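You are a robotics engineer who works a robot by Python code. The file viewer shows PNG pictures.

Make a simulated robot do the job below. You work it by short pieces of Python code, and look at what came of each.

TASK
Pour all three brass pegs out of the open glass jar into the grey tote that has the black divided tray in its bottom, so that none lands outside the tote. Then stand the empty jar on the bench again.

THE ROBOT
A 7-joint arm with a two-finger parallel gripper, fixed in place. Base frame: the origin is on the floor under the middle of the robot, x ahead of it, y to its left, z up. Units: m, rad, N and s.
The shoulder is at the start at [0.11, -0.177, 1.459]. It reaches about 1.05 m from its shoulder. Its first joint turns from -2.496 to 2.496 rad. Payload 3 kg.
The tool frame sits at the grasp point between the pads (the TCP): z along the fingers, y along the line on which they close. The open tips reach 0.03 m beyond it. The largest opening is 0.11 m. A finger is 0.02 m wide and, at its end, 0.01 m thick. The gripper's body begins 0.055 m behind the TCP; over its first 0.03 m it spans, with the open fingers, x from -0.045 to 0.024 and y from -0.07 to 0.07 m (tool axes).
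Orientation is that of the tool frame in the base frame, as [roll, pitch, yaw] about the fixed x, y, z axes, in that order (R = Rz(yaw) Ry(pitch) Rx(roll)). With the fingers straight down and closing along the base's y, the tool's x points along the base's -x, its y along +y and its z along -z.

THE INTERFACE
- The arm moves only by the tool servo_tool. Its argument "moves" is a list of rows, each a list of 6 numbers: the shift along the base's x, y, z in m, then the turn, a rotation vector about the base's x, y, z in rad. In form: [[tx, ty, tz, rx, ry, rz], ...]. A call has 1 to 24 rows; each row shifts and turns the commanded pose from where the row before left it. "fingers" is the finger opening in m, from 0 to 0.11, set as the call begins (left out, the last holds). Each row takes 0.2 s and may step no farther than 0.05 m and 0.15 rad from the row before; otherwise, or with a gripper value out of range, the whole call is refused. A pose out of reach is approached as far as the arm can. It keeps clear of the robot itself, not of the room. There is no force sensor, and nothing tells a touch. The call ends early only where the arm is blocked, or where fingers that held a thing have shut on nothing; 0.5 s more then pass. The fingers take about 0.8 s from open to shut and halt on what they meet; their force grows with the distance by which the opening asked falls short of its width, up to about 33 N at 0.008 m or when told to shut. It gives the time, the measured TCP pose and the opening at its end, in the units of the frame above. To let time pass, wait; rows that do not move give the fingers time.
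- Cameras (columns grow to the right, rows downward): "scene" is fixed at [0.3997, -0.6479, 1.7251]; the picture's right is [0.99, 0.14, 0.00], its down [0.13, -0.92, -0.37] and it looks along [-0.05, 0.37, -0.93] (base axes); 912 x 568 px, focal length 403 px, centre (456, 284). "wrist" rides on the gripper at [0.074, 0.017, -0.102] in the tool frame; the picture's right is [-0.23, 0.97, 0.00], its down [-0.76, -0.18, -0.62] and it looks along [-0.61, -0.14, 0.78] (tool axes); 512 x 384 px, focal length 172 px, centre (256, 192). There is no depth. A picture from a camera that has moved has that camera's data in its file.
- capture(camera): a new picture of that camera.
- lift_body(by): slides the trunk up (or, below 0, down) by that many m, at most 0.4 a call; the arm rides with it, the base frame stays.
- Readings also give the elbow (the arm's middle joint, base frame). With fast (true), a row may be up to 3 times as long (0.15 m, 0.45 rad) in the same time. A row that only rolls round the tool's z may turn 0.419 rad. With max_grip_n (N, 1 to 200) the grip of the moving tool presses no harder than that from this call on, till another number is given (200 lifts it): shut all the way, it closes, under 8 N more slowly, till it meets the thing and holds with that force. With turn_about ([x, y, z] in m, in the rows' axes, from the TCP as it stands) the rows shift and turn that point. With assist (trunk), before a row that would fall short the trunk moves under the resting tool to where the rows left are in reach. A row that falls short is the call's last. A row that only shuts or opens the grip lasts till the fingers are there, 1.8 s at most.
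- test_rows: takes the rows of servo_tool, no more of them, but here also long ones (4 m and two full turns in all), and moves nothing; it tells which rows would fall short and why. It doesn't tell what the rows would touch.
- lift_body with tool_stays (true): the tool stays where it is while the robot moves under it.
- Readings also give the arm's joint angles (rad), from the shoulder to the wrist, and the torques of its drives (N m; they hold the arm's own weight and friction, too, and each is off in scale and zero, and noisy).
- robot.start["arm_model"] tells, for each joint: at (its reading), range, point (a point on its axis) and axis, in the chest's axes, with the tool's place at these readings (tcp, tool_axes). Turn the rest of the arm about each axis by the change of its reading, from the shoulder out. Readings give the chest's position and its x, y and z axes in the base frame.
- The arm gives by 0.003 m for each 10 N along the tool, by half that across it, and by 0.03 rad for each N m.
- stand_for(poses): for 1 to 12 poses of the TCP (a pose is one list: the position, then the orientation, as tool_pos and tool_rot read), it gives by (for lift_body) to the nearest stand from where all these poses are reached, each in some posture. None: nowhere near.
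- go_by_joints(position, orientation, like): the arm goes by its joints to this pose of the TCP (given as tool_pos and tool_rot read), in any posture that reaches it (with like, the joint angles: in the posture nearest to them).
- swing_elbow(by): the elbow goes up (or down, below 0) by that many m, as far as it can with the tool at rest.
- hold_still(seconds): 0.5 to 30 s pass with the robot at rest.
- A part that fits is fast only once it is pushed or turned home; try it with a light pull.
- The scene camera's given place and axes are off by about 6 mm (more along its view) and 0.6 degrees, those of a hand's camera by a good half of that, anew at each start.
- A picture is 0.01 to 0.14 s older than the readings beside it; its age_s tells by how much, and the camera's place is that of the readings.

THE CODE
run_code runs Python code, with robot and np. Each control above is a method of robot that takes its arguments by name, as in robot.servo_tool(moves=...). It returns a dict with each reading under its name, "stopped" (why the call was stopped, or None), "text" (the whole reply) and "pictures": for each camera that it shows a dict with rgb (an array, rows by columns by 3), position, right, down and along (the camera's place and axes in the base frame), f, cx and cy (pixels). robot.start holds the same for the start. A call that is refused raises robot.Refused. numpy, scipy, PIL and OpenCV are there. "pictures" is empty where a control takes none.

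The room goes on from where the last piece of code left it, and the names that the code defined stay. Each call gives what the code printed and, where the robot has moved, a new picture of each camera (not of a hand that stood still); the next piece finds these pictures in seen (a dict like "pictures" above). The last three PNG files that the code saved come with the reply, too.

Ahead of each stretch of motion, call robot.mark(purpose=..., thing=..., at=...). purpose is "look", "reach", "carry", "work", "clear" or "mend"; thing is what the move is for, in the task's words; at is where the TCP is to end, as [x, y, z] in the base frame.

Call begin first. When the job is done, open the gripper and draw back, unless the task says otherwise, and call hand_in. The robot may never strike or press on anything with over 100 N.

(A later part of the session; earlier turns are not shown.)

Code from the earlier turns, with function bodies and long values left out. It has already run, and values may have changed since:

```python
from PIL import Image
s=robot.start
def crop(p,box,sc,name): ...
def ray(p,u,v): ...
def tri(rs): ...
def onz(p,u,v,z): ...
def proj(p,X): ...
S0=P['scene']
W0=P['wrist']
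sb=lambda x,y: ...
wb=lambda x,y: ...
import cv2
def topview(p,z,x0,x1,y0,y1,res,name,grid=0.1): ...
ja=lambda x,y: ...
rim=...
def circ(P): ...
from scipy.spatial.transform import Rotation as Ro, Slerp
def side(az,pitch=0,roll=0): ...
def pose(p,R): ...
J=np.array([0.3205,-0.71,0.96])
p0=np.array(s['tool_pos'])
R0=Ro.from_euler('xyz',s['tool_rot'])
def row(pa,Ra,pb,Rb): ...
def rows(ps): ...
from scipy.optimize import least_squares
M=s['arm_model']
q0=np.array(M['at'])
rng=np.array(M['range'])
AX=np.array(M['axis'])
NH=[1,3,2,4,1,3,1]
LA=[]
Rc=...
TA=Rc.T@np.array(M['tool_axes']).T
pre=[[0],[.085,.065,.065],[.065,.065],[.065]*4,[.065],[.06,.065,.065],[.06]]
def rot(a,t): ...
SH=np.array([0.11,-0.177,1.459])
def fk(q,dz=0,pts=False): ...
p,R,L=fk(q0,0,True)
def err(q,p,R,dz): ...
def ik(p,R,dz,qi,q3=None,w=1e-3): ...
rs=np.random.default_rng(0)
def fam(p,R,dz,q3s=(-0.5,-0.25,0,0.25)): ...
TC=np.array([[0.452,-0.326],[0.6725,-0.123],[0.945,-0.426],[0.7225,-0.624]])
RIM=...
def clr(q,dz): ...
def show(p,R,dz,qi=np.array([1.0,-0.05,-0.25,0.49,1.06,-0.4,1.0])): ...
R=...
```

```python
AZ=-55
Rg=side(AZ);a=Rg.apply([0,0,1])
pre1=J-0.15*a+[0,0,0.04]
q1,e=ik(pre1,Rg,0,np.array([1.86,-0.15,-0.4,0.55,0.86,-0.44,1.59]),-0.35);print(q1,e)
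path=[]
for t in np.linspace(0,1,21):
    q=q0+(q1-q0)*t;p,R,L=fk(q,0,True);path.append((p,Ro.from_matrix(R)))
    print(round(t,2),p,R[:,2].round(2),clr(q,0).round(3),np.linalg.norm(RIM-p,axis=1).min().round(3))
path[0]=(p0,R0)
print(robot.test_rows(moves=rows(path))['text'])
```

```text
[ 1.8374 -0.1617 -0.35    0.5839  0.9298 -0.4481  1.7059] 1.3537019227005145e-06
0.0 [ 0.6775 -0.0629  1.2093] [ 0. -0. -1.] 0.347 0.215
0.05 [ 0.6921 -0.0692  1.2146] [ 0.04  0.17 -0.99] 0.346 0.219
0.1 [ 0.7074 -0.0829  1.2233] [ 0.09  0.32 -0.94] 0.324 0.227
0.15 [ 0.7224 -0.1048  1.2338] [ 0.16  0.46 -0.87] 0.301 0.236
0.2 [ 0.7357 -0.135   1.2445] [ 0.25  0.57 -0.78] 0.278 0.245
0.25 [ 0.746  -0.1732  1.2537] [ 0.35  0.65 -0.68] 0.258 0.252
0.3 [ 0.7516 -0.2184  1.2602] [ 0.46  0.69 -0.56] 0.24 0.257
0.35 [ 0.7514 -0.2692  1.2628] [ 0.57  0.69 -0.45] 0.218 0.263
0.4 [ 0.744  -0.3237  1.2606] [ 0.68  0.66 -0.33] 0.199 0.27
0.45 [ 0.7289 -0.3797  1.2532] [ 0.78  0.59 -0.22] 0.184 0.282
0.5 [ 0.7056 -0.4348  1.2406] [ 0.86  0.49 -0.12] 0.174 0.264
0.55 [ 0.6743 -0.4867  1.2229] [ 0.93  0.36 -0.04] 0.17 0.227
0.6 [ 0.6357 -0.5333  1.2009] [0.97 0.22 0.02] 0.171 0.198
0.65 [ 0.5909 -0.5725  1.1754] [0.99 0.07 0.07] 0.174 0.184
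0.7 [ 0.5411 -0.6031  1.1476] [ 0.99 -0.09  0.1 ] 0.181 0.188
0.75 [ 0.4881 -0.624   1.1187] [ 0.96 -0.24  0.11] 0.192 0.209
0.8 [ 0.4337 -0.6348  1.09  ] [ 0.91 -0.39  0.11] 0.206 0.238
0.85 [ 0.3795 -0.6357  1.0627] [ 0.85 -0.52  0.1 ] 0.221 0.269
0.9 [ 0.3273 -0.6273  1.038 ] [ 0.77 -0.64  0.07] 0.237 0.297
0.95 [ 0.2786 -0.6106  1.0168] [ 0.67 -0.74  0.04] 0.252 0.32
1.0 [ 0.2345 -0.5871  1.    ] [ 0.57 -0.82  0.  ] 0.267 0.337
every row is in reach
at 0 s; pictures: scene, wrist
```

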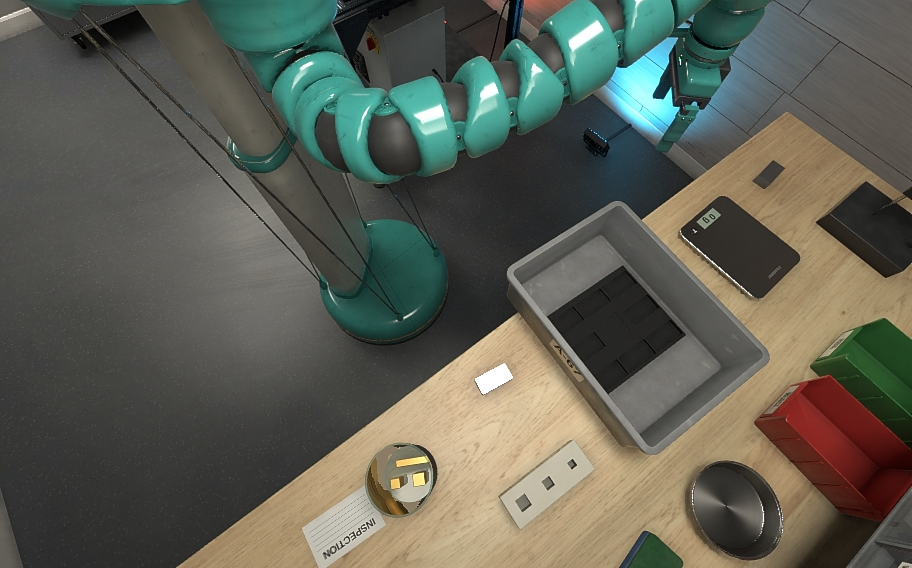

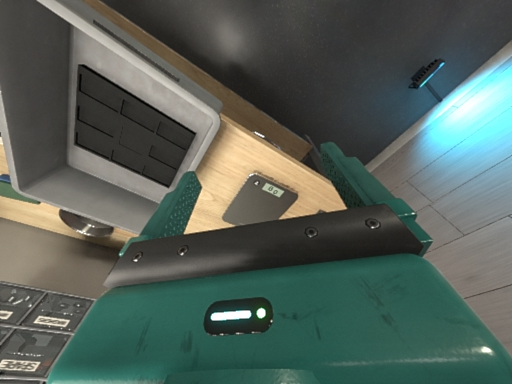

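```python
import time
HP=np.array([[0,.065,.03],[0,-.065,.03],[0,0,0.03],[-.045,.07,-.06],[-.045,-.07,-.06],[.024,.07,-.06],[.024,-.07,-.06],[.095,.017,-.102]])
def jarclr(P):
    dr=np.maximum(np.linalg.norm(P[:,:2]-J[:2],axis=1)-0.053,0);dzz=np.maximum(P[:,2]-1.05,0);return np.hypot(dr,dzz).min()
ts=np.linspace(0,1,21)
def qpath(c,ts): 
    c=c.reshape(3,7);return np.array([q0+(q1-q0)*t+sum(c[k]*np.sin((k+1)*np.pi*t) for k in range(3)) for t in ts])
def cost(c):
    Q=qpath(c,ts);F=[fk(q,0,True) for q in Q];Pp=np.array([f[0] for f in F]);RR=np.array([f[1] for f in F])
    r=[np.diff(Pp,axis=0).ravel()*3,np.diff(RR,axis=0).ravel()*0.5,(np.diff(Q,axis=0)*NH).ravel()*0.25]
    m=np.minimum(ts*0.3,0.05)[:,None]
    r.append(5*np.maximum(0,Q-rng[:,1]+m)[1:].ravel());r.append(5*np.maximum(0,rng[:,0]+m-Q)[1:].ravel())
    for p,R,L in F:
        H=p+HP@R.T
        r.append([10*max(0,0.07-jarclr(H)),10*max(0,0.1-np.linalg.norm(H[:,None]-RIM[None],axis=2).min()),10*max(0,0.16-np.linalg.norm(L[:,None]-RIM[None],axis=2).min())])
    return np.concatenate(r)
t_=time.time();sol=least_squares(cost,np.zeros(21),max_nfev=30);print(time.time()-t_)
path=[]
for q in qpath(sol.x,np.linspace(0,1,25)):
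    p,R,L=fk(q,0,True);path.append((p,Ro.from_matrix(R)));H=p+HP@R.T
    print(p.round(3),R[:,2].round(2),q.round(2),clr(q,0).round(3),jarclr(H).round(3))
path[0]=(p0,R0);mv=np.array(rows(path));print(np.linalg.norm(mv[:,:3],axis=1).max(),np.linalg.norm(mv[:,3:],axis=1).max())
print(robot.test_rows(moves=rows(path))['text'])
```

```text
2.7874109745025635
[ 0.678 -0.063  1.209] [ 0. -0. -1.] [ 0.83  0.64 -0.63  0.1   0.38 -0.69  0.6 ] 0.347 0.643
[ 0.691 -0.091  1.201] [ 0.    0.17 -0.99] [ 0.92  0.6  -0.62  0.12  0.42 -0.67  0.58] 0.332 0.62
[ 0.704 -0.123  1.197] [ 0.04  0.34 -0.94] [ 1.    0.56 -0.6   0.13  0.46 -0.66  0.56] 0.321 0.589
[ 0.714 -0.157  1.197] [ 0.1   0.48 -0.87] [ 1.08  0.52 -0.59  0.14  0.51 -0.65  0.54] 0.299 0.559
[ 0.721 -0.192  1.201] [ 0.18  0.6  -0.78] [ 1.15  0.48 -0.57  0.16  0.56 -0.64  0.53] 0.281 0.53
[ 0.724 -0.227  1.206] [ 0.26  0.69 -0.68] [ 1.21  0.44 -0.55  0.18  0.61 -0.63  0.53] 0.262 0.503
[ 0.723 -0.261  1.211] [ 0.35  0.75 -0.56] [ 1.25  0.4  -0.53  0.2   0.67 -0.63  0.55] 0.242 0.478
[ 0.717 -0.293  1.217] [ 0.43  0.78 -0.45] [ 1.28  0.36 -0.51  0.22  0.73 -0.63  0.57] 0.224 0.454
[ 0.706 -0.323  1.221] [ 0.51  0.8  -0.32] [ 1.31  0.33 -0.49  0.25  0.8  -0.63  0.61] 0.206 0.429
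[ 0.69  -0.351  1.222] [ 0.59  0.79 -0.2 ] [ 1.32  0.29 -0.46  0.28  0.88 -0.63  0.66] 0.189 0.404
[ 0.668 -0.377  1.22 ] [ 0.66  0.75 -0.08] [ 1.34  0.24 -0.44  0.31  0.95 -0.63  0.71] 0.175 0.378
[ 0.641 -0.401  1.214] [0.72 0.69 0.03] [ 1.35  0.2  -0.42  0.35  1.03 -0.63  0.77] 0.167 0.346
[ 0.609 -0.421  1.204] [0.78 0.61 0.13] [ 1.37  0.15 -0.4   0.38  1.1  -0.63  0.84] 0.16 0.312
[ 0.573 -0.439  1.192] [0.84 0.5  0.22] [ 1.39  0.1  -0.38  0.42  1.17 -0.63  0.91] 0.162 0.279
[ 0.534 -0.452  1.178] [0.89 0.37 0.28] [ 1.42  0.05 -0.37  0.46  1.22 -0.62  0.98] 0.176 0.241
[ 0.495 -0.463  1.164] [0.92 0.22 0.33] [ 1.46  0.01 -0.36  0.49  1.27 -0.6   1.05] 0.196 0.193
[ 0.456 -0.472  1.151] [0.93 0.07 0.35] [ 1.5  -0.04 -0.35  0.52  1.3  -0.59  1.12] 0.218 0.155
[ 0.419 -0.481  1.138] [ 0.93 -0.09  0.36] [ 1.54 -0.08 -0.34  0.55  1.31 -0.57  1.19] 0.23 0.129
[ 0.385 -0.491  1.124] [ 0.91 -0.24  0.34] [ 1.59 -0.11 -0.34  0.57  1.31 -0.55  1.27] 0.242 0.115
[ 0.354 -0.503  1.109] [ 0.87 -0.38  0.31] [ 1.63 -0.14 -0.34  0.59  1.28 -0.53  1.34] 0.257 0.113
[ 0.326 -0.517  1.091] [ 0.82 -0.51  0.27] [ 1.68 -0.16 -0.34  0.6   1.24 -0.52  1.41] 0.271 0.104
[ 0.301 -0.534  1.071] [ 0.76 -0.61  0.21] [ 1.72 -0.16 -0.34  0.6   1.18 -0.5   1.48] 0.276 0.078
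[ 0.278 -0.552  1.048] [ 0.7  -0.7   0.14] [ 1.76 -0.17 -0.34  0.6   1.1  -0.48  1.56] 0.275 0.064
[ 0.256 -0.57   1.024] [ 0.64 -0.77  0.07] [ 1.8  -0.17 -0.35  0.59  1.02 -0.46  1.63] 0.271 0.069
[ 0.234 -0.587  1.   ] [ 0.57 -0.82  0.  ] [ 1.84 -0.16 -0.35  0.58  0.93 -0.45  1.71] 0.267 0.067
0.04345774278230658 0.18675661208204533
every row is in reach
at 0 s; pictures: scene, wrist
```

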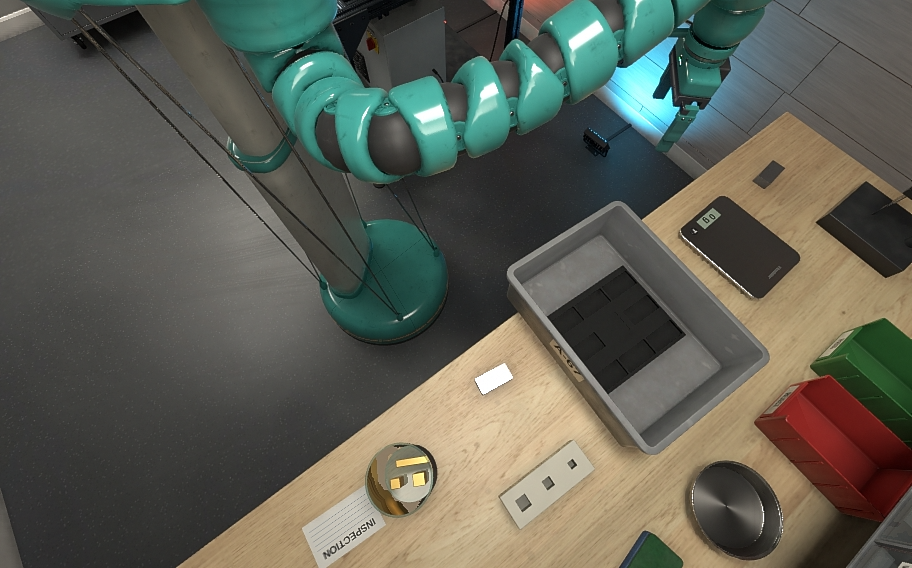

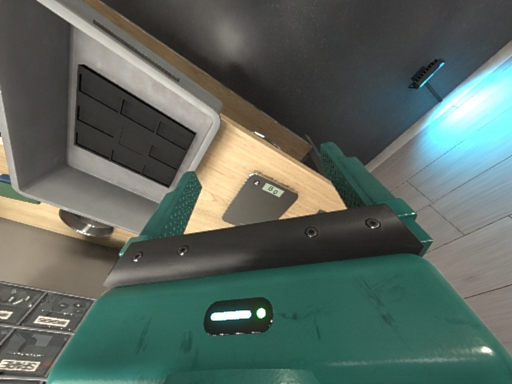

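```python
def resample(ps,dm=0.045,am=0.14,n=None,ease=False):
    Pp=np.array([p for p,_ in ps]);RR=Ro.concatenate([R for _,R in ps])
    m=np.array(rows(ps));c=np.r_[0,np.cumsum(np.maximum(np.linalg.norm(m[:,:3],axis=1)/dm,np.linalg.norm(m[:,3:],axis=1)/am)+1e-9)]
    n=n or int(np.ceil(c[-1]));u=np.linspace(0,1,n+1)
    if ease:u=u-0.6*np.sin(2*np.pi*u)/(2*np.pi)
    u=np.clip(u*c[-1],0,c[-1]);sl=Slerp(c,RR)
    return [(np.array([np.interp(x,c,Pp[:,k]) for k in range(3)]),sl(x)) for x in u]
def rep(r):
    print({k:r.get(k) for k in ('stopped','t','tool_pos','tool_rot','finger_gap','joint angles','joint torques','elbow','chest position')})
def cur(r): return np.array(r['tool_pos']),Ro.from_euler('xyz',r['tool_rot'])
full=resample(path);print(len(full),full[20][0])
robot.mark(purpose='reach',thing='open glass jar',at=[float(v) for v in J])
r=robot.servo_tool(moves=rows(full[:21]),fingers=0.11);rep(r)
r1=r;P1=r['pictures']
```

```text
30 [ 0.4529 -0.4727  1.1499]
{'stopped': None, 't': 5.3, 'tool_pos': [0.452, -0.4715, 1.1507], 'tool_rot': [1.099, -0.679, 1.94], 'finger_gap': 0.1104, 'joint angles': [1.468, -0.037, -0.29, 0.531, 1.386, -0.56, 1.157], 'joint torques': [0.72, 8.48, -4.87, 3.32, 1.67, 0.44, -0.09], 'elbow': [0.2254, -0.2842, 0.9758], 'chest position': [0.0018, -0.003, 1.3744]}
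at 5 s; pictures: scene, wrist
```

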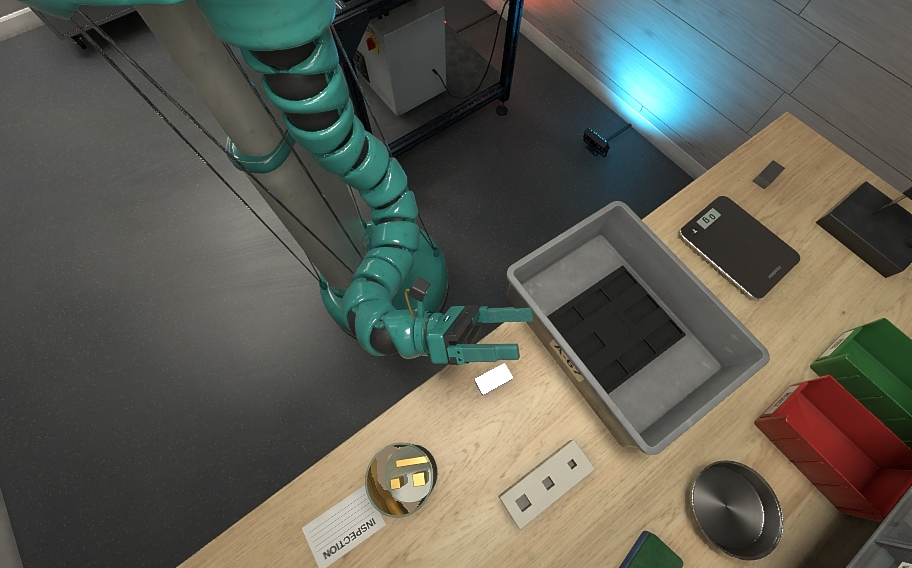

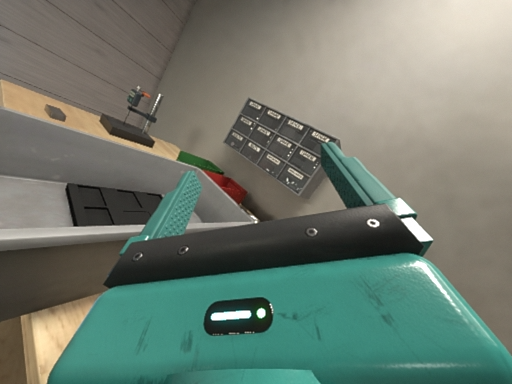

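```python
r=robot.servo_tool(moves=rows(full[20:]));rep(r)
r2=r;P2={c:robot.capture(camera=c)['pictures'][c] for c in('scene','wrist')}
crop(P2['wrist'],(0,0,512,384),3,'a.png');crop(P2['scene'],(260,330,480,550),5,'b.png')
```

```text
{'stopped': None, 't': 8.1, 'tool_pos': [0.234, -0.5847, 1.0002], 'tool_rot': [2.662, -1.566, -0.483], 'finger_gap': 0.1104, 'joint angles': [1.803, -0.155, -0.23, 0.588, 1.044, -0.394, 1.831], 'joint torques': [-0.53, 4.61, -2.84, 4.56, 1.46, 0.25, -0.12], 'elbow': [0.1803, -0.1946, 0.9542], 'chest position': [0.0014, -0.0026, 1.3741]}
at 8 s; pictures: scene, wrist, a.png, b.png
```

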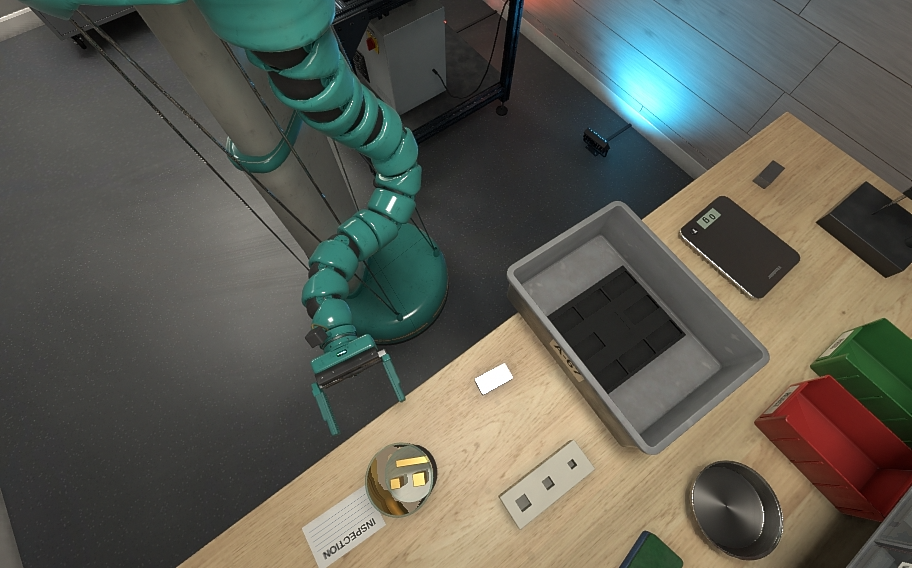

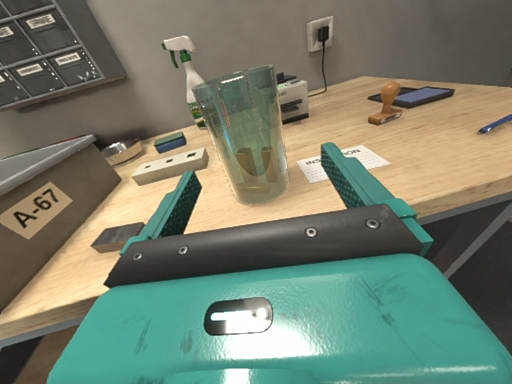

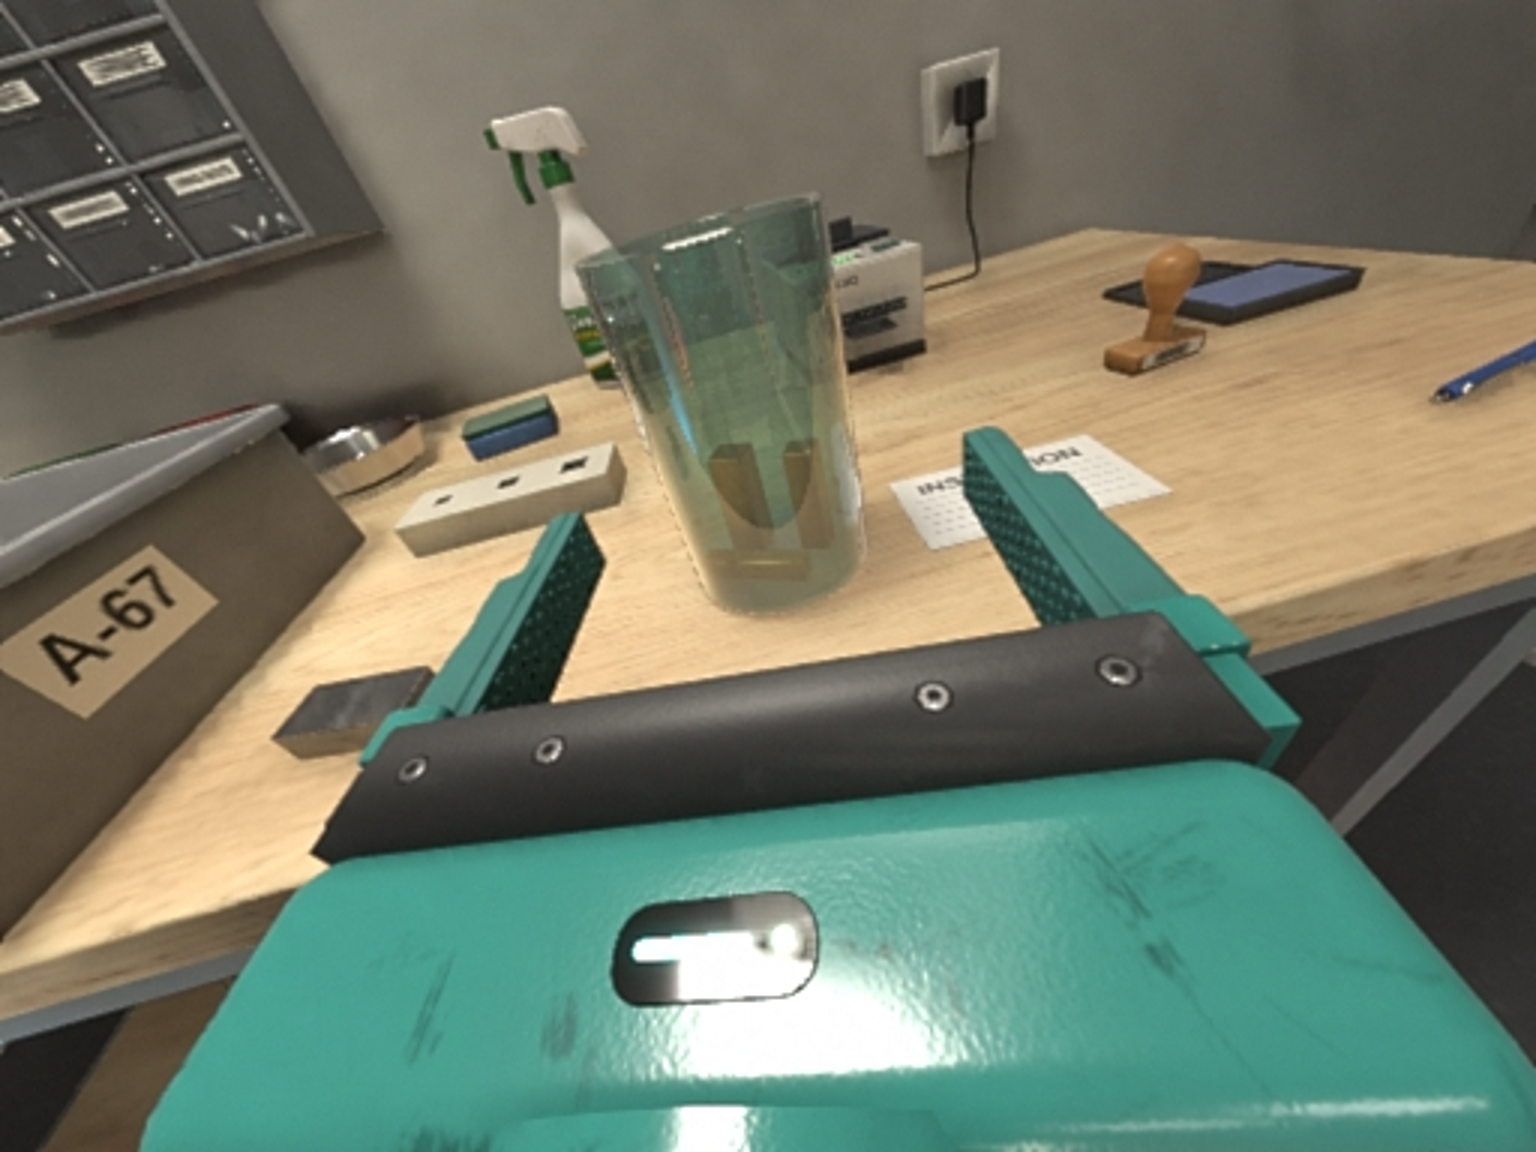

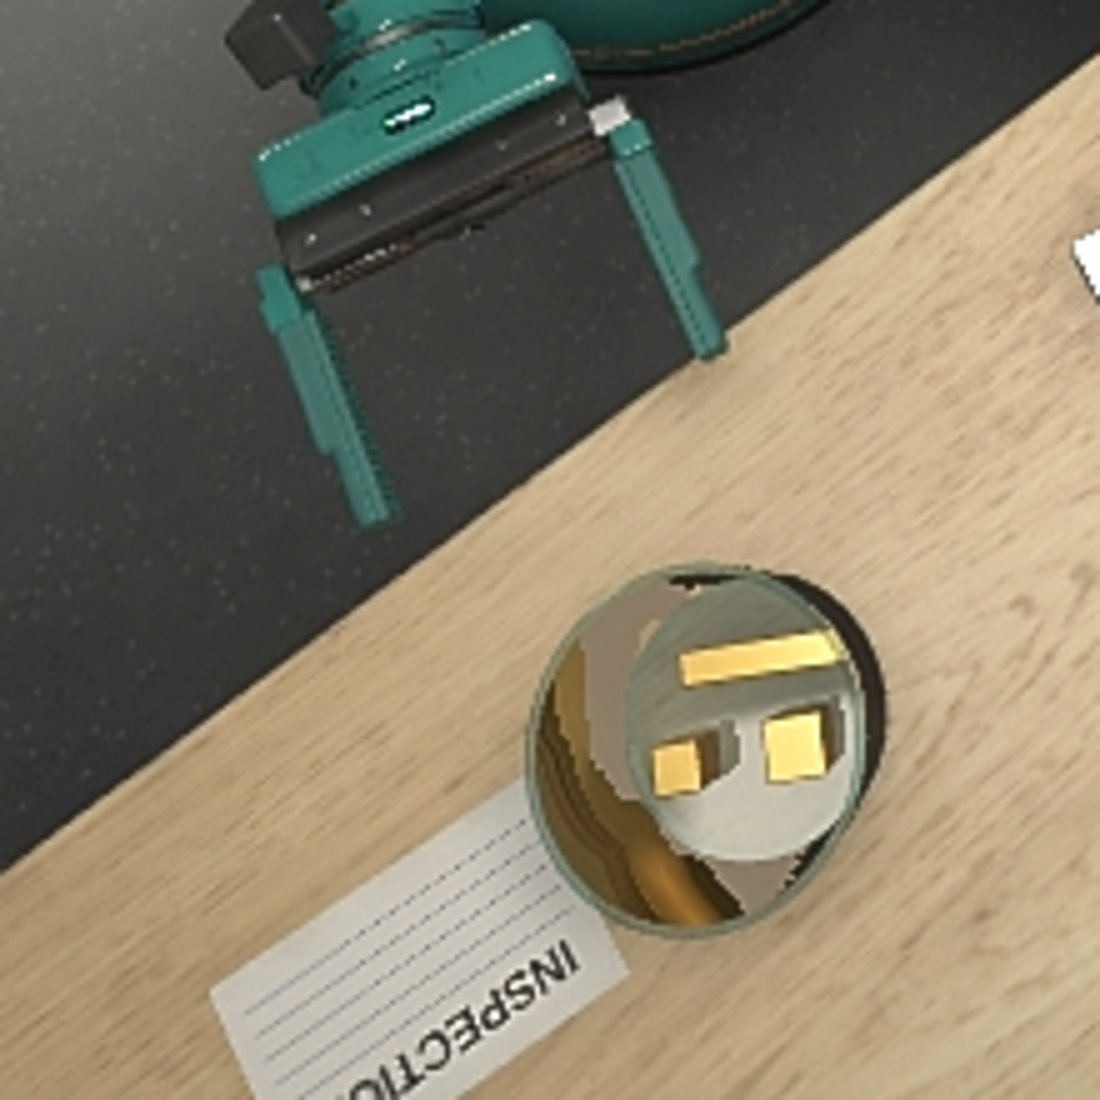

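```python
def avg(c,n=6):
    ps=[robot.capture(camera=c)['pictures'][c] for _ in range(n)];p=dict(ps[0]);p['rgb']=np.mean([x['rgb'] for x in ps],0).round().astype(np.uint8);return p
W2=avg('wrist');S2=avg('scene')
crop(W2,(170,55,330,215),8,'a.png');crop(W2,(80,130,400,260),5,'b.png');crop(S2,(290,350,610,568),5,'c.png')
pc,Rc_=cur(r2)
for sy in (-1,1):
    for sx in (1,-1):
        X=pc+Rc_.apply([0.01*sx,0.055*sy,0.03]);print(sy,sx,proj(W2,X),proj(S2,X))
```

```text
-1 1 [192.4345 172.2464] [402.1217 392.1334]
-1 -1 [201.8417 189.5348] [403.4816 393.4556]
1 1 [319.2544 145.7734] [342.2481 422.7597]
1 -1 [319.3389 167.065 ] [345.2468 423.2977]
at 8 s; pictures: a.png, b.png, c.png
```

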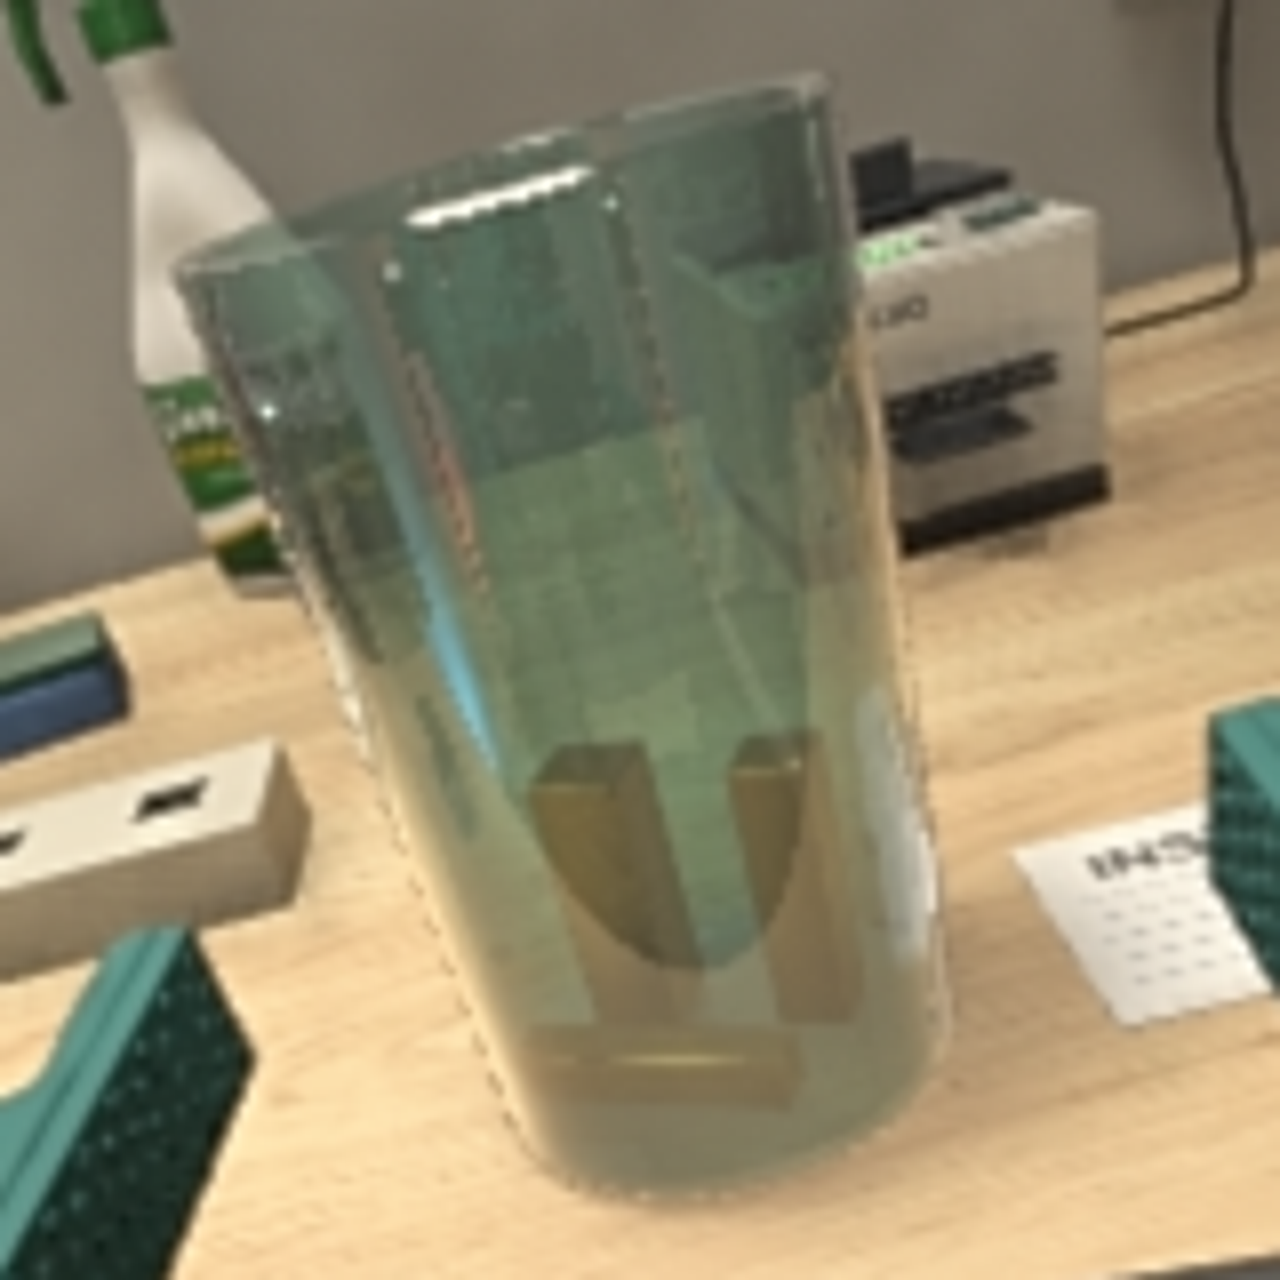

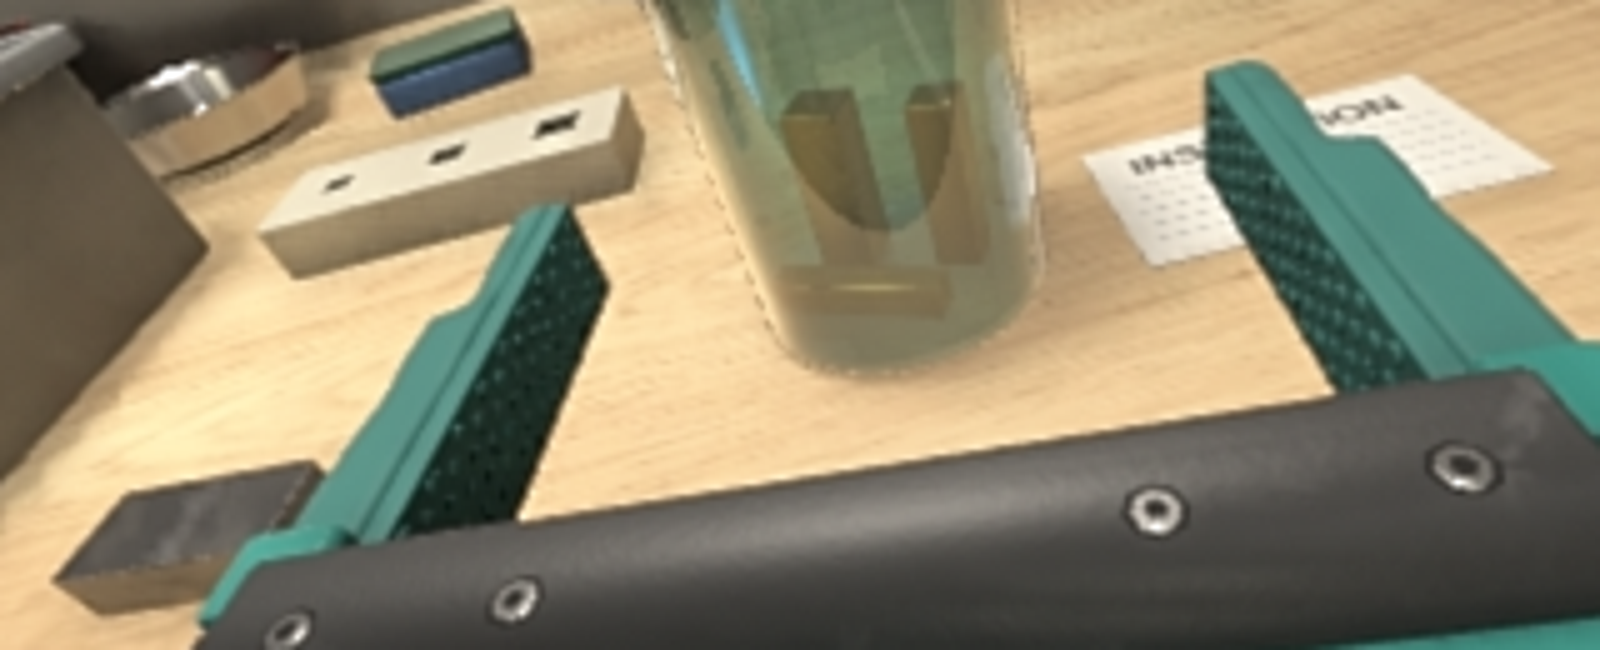

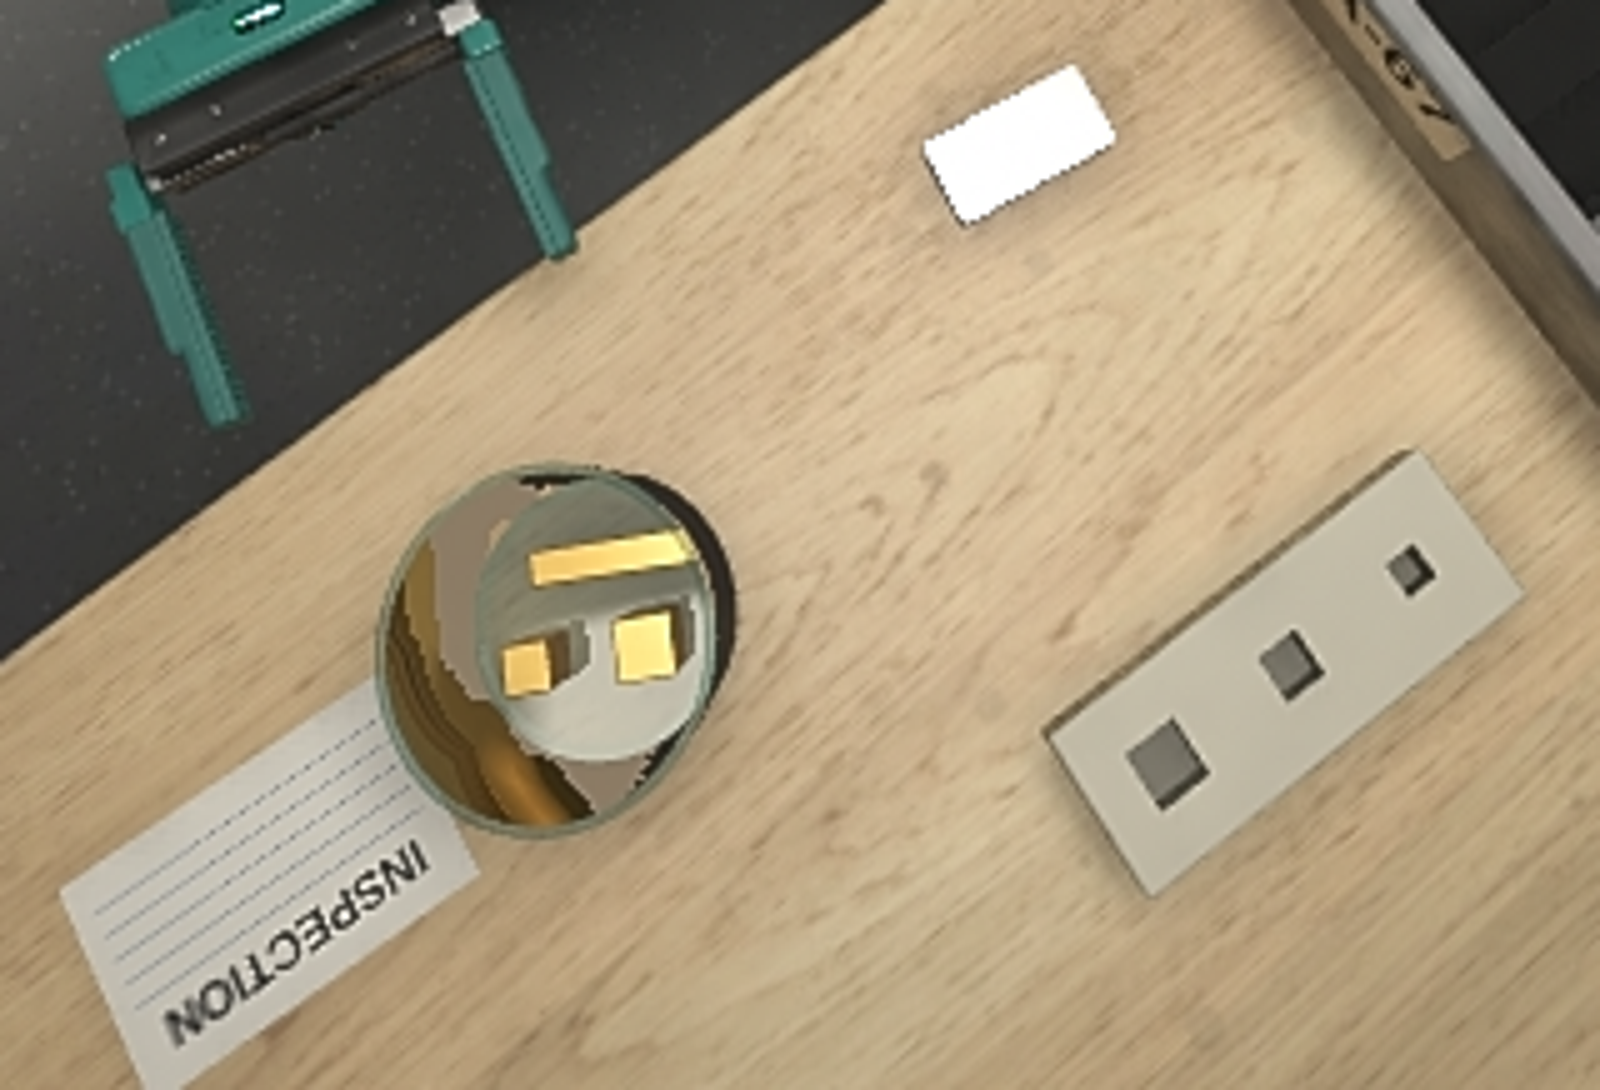

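```python
wa=lambda x,y:(170+x/8,55+y/8); w5=lambda x,y:(80+x/5,130+y/5); s5=lambda x,y:(290+x/5,350+y/5)
def adj(p,d):
    B=np.c_[p['right'],p['down'],p['along']];B2=B@Ro.from_rotvec(d[3:]).as_matrix()
    q=dict(p);q['position']=p['position']+B@d[:3];q['right'],q['down'],q['along']=B2.T;return q
feat=[ # scene, cam, wrist px, on bench
 (s5(482,873),W2,w5(1082,157),1),(s5(59,891),W2,w5(1556,168),1),
 (s5(1168,765),W2,w5(556,123),0),(s5(1292,665),W2,w5(447,153),0),(s5(1412,570),W2,w5(338,184),0),
 (s5(1418,451),W2,w5(259,234),0),(s5(1152,899),W2,w5(622,87),0),(s5(1076,64),W2,w5(54,579),0),(s5(1118,138),W2,w5(128,494),0),(s5(967,227),W2,w5(313,460),0),
 (s5(645,647),W2,wa(585,765),0),(s5(526,668),W2,wa(775,753),0),
 (s5(160,139),W2,w5(1463,467),0),(s5(216,110),W2,w5(1155,510),0),(s5(352,45),W2,w5(513,600),0),(s5(410,20),W2,w5(287,632),0),
 (sb(767,135),W0,wb(682,476),0),(sb(714,180),W0,wb(642,457),0),(sb(467,300),W0,wb(492,333),0),(sb(686,541),W0,wb(422,468),0)]
tips=[((0.01,-0.0552,0.03),w5(567,205),s5(552,260)),((-0.01,-0.0552,0.03),w5(610,287),None),((0.01,0.0552,0.03),w5(1205,73),s5(238,420)),((-0.01,0.0552,0.03),w5(1205,178),None)]
sil=[wa(*x) for x in [(180,285),(273,520),(358,745),(436,930),(497,1085),(830,100),(862,330),(905,610),(931,830),(947,980)]]
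foot=[wa(*x) for x in [(560,1175),(640,1199),(740,1193),(830,1163),(900,1118)]]
top=[wa(*x) for x in [(176,268),(826,76),(530,135)]]
X0=[tri([ray(S0,*a),ray(c,*b)])[0] for a,c,b,_ in feat]
def res(x):
    ds,dw=x[:6],x[6:12];jx,jy,jr,zt,zb=x[12:17];X=x[17:].reshape(-1,3)
    S=adj(S0,ds);W=adj(W2,dw);c=np.array([jx,jy])
    r=[ds/[.006,.006,.01,.0105,.0105,.0105],dw/[.0035,.0035,.005,.006,.006,.006]]
    for (a_,cam,b,ob),Xi in zip(feat,X):
        r+=[(proj(S,Xi)-a_)/0.5,(proj(adj(cam,dw),Xi)-b)/(0.5 if cam is W2 else 1.0)]
        if ob:r.append([(Xi[2]-zb-0.0005)/0.0005])
    for t,b,a_ in tips:
        Xi=pc+Rc_.apply(t);r.append((proj(W,Xi)-b)/1.0)
        if a_:r.append((proj(S,Xi)-a_)/0.7)
    for u in sil:
        o,d=ray(W,*u);d2=d[:2]/np.linalg.norm(d[:2]);v=c-o[:2];r.append([(abs(d2[0]*v[1]-d2[1]*v[0])-jr)/0.0007])
    for u in foot:r.append([(np.linalg.norm(onz(W,*u,zb+0.001)[:2]-c)-jr)/0.002])
    for u in rim:r.append([(np.linalg.norm(onz(S,*ja(*u),zt)[:2]-c)-jr)/0.001])
    th=np.linspace(0,2*np.pi,720);uv=proj(W,np.c_[jx+jr*np.cos(th),jy+jr*np.sin(th),np.full(720,zt)])
    for u in top:r.append([np.linalg.norm(uv-u,axis=1).min()/0.7])
    return np.concatenate(r)
so=least_squares(res,np.r_[np.zeros(12),0.32,-0.695,0.05,1.05,0.88,np.ravel(X0)],x_scale=0.001)
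x=so.x;sd=np.sqrt(np.diag(np.linalg.inv(so.jac.T@so.jac)))
print(x[:6],x[6:12]);print('jar',x[12:17],sd[12:17]);print(np.sqrt(np.mean(so.fun**2)),np.abs(so.fun).max());print(x[17:].reshape(-1,3))
DS,DW=x[:6].copy(),x[6:12].copy();jx,jy,jr,zt,zb=x[12:17]
print('jar in tool',Rc_.inv().apply(np.array([jx,jy,pc[2]])-pc))
```

```text
[-0.0013  0.0005  0.0108  0.0195  0.0036 -0.0048] [-0.0014  0.0021 -0.001   0.0041  0.0013 -0.0006]
jar [ 0.3244 -0.689   0.0492  1.0648  0.9031] [0.0009 0.0008 0.0003 0.0008 0.0015]
0.5270251673249955 1.858225291722016
[[ 0.2976 -0.7744  0.9036]
 [ 0.1533 -0.8     0.9036]
 [ 0.5276 -0.7055  0.9328]
 [ 0.5681 -0.6689  0.9326]
 [ 0.609  -0.6324  0.932 ]
 [ 0.6106 -0.5924  0.93  ]
 [ 0.5257 -0.746   0.931 ]
 [ 0.4753 -0.4685  0.9198]
 [ 0.4942 -0.4941  0.9192]
 [ 0.44   -0.5339  0.9195]
 [ 0.3457 -0.6927  0.9652]
 [ 0.3076 -0.7043  0.9649]
 [ 0.1603 -0.5591  1.0242]
 [ 0.177  -0.5471  1.0246]
 [ 0.2177 -0.5187  1.0244]
 [ 0.2354 -0.507   1.0237]
 [ 0.9081 -0.0715  0.923 ]
 [ 0.8716 -0.1102  0.9218]
 [ 0.7134 -0.2161  0.9146]
 [ 0.8352 -0.3578  0.9194]]
jar in tool [ 0.0006 -0.0146  0.1372]
at 8 s; pictures: none, as the robot has not moved
```

```python
J=np.array([jx,jy,0.98]);a=Rg.apply([0,0,1])
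G=J-0.004*a
pa,Ra=cur(r)
ps=resample([(pa,Ra),(J-0.105*a+[0,0,0.004],Rg),(J-0.07*a,Rg)],n=4)
print(robot.test_rows(moves=rows(ps+[(G,Rg),(G+[0,0,0.15],Rg)]))['text'])
robot.mark(purpose='reach',thing='open glass jar',at=[float(v) for v in G])
r=robot.servo_tool(moves=rows(ps));rep(r);print(ps[-1][0]);r3=r
W3=avg('wrist');S3=avg('scene')
def over(p,d,box,sc,name,curves):
    q=adj(p,d);im=np.array(Image.fromarray(p['rgb']).crop(box).resize(((box[2]-box[0])*sc,(box[3]-box[1])*sc),Image.BICUBIC))
    for C in curves:
        for u in (proj(q,C)-box[:2])*sc: cv2.circle(im,(int(u[0]),int(u[1])),1,(255,0,0),-1)
    Image.fromarray(im).save(name)
th=np.linspace(0,2*np.pi,90);cv=[np.c_[jx+jr*np.cos(th),jy+jr*np.sin(th),np.full(90,z)] for z in (zb,0.98,zt)]
over(W3,DW,(100,20,440,290),4,'a.png',cv);over(S3,DS,(310,380,470,540),6,'b.png',cv)
pc3,Rc3=cur(r);print(Rc3.inv().apply(J-pc3),(Rc3*Rg.inv()).as_rotvec())
```

```text
every row is in reach
{'stopped': None, 't': 9.6, 'tool_pos': [0.2851, -0.633, 0.9809], 'tool_rot': [1.01, -1.566, 1.176], 'finger_gap': 0.1104, 'joint angles': [1.646, -0.105, -0.236, 0.529, 0.99, -0.314, 1.785], 'joint torques': [0.08, 6.68, -3.48, 4.39, 1.26, 0.24, -0.01], 'elbow': [0.1921, -0.2307, 0.9466], 'chest position': [0.0014, -0.0028, 1.3745]}
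[ 0.2842 -0.6316  0.98  ]
[-0.0011  0.0002  0.0684] [-0.0044  0.0019  0.0043]
at 10 s; pictures: scene, wrist, a.png, b.png
```

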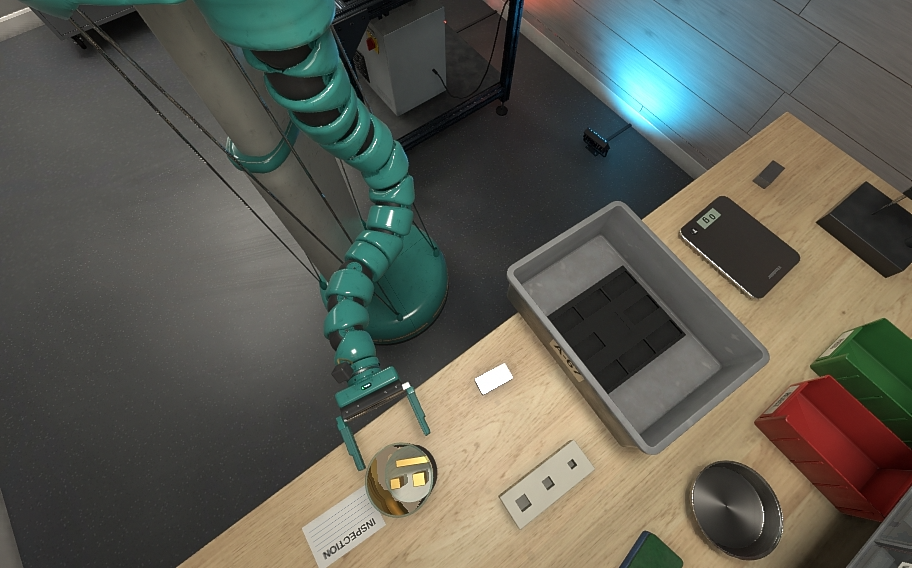

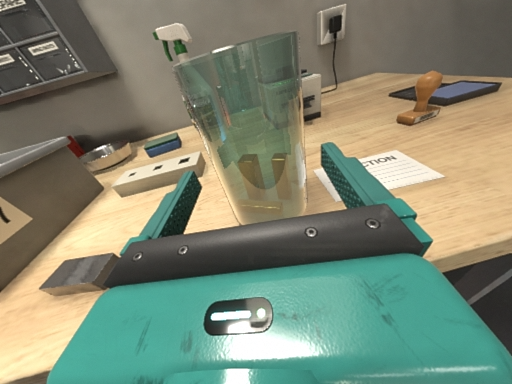

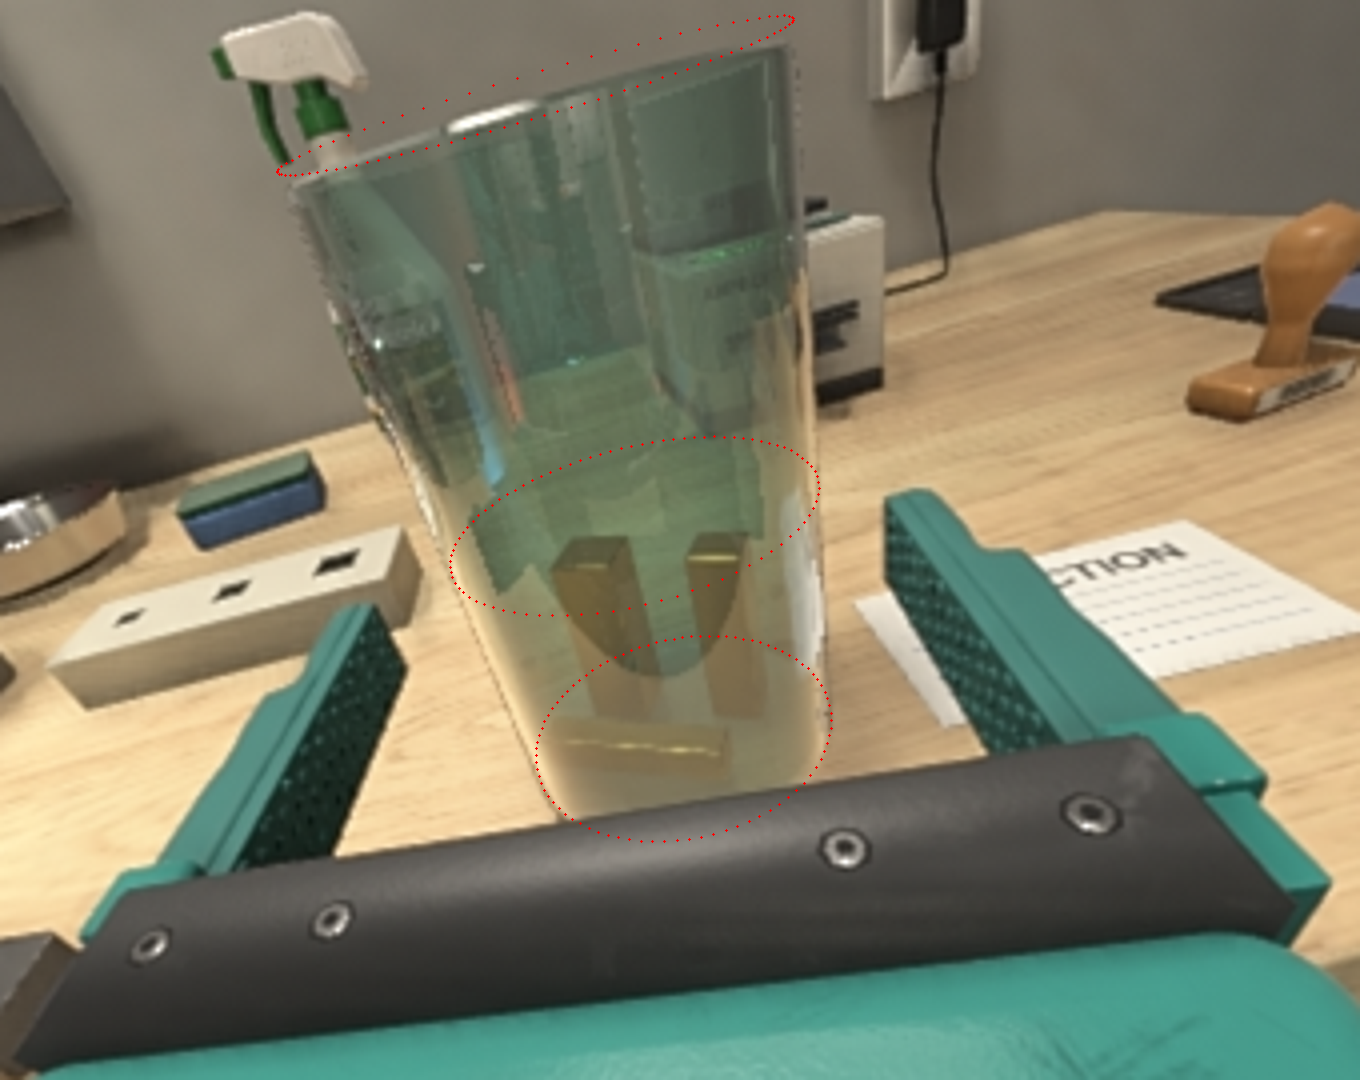

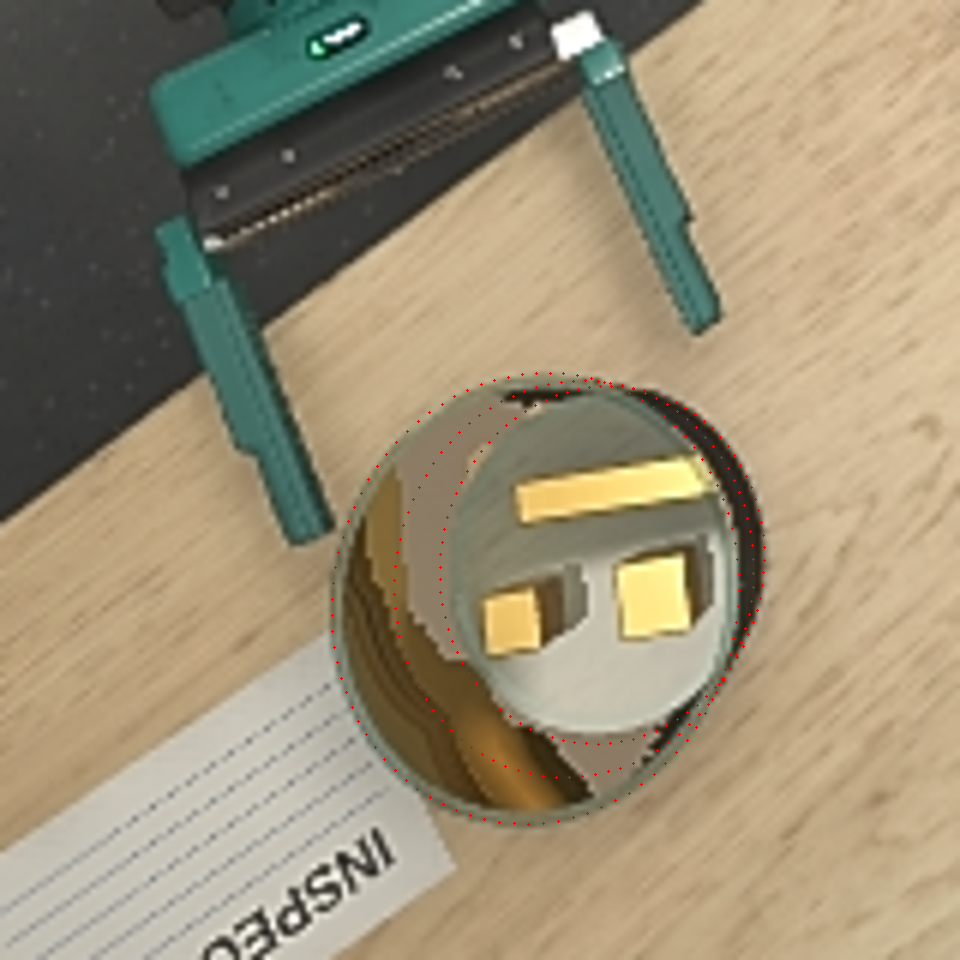

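```python
G=J-0.005*a
cmd=ps[-1]
ps=resample([cmd,(G,Rg)],n=5,ease=True)
r=robot.servo_tool(moves=rows(ps));rep(r)
pc4,Rc4=cur(r);off=Rc4.inv().apply(J-pc4);print(off)
if r['stopped'] is None and abs(off[1])<0.003 and abs(off[2])<0.009:
    r=robot.servo_tool(moves=[[0]*6],fingers=0.0);rep(r)
r4=r
W4=avg('wrist',3);S4=avg('scene',3)
over(W4,DW,(100,0,440,290),3,'a.png',cv);over(S4,DS,(310,380,470,540),6,'b.png',cv)
```

```text
{'stopped': None, 't': 11.1, 'tool_pos': [0.3201, -0.6839, 0.98], 'tool_rot': [1.238, -1.568, 0.947], 'finger_gap': 0.1104, 'joint angles': [1.6, -0.047, -0.253, 0.478, 0.916, -0.274, 1.782], 'joint torques': [0.13, 8.94, -4.33, 4.36, 1.14, 0.34, 0.01], 'elbow': [0.2051, -0.2813, 0.9493], 'chest position': [0.0016, -0.0032, 1.3745]}
[-0.     -0.0006  0.0066]
{'stopped': None, 't': 12.1, 'tool_pos': [0.3213, -0.686, 0.9798], 'tool_rot': [-0.886, -1.565, 3.071], 'finger_gap': 0.0992, 'joint angles': [1.604, -0.047, -0.255, 0.478, 0.923, -0.274, 1.782], 'joint torques': [-0.46, 8.8, -4.75, 4.21, 1.2, -0.29, 0.0], 'elbow': [0.2051, -0.2813, 0.9493], 'chest position': [0.0014, -0.0032, 1.3745]}
at 12 s; pictures: scene, wrist, a.png, b.png
```

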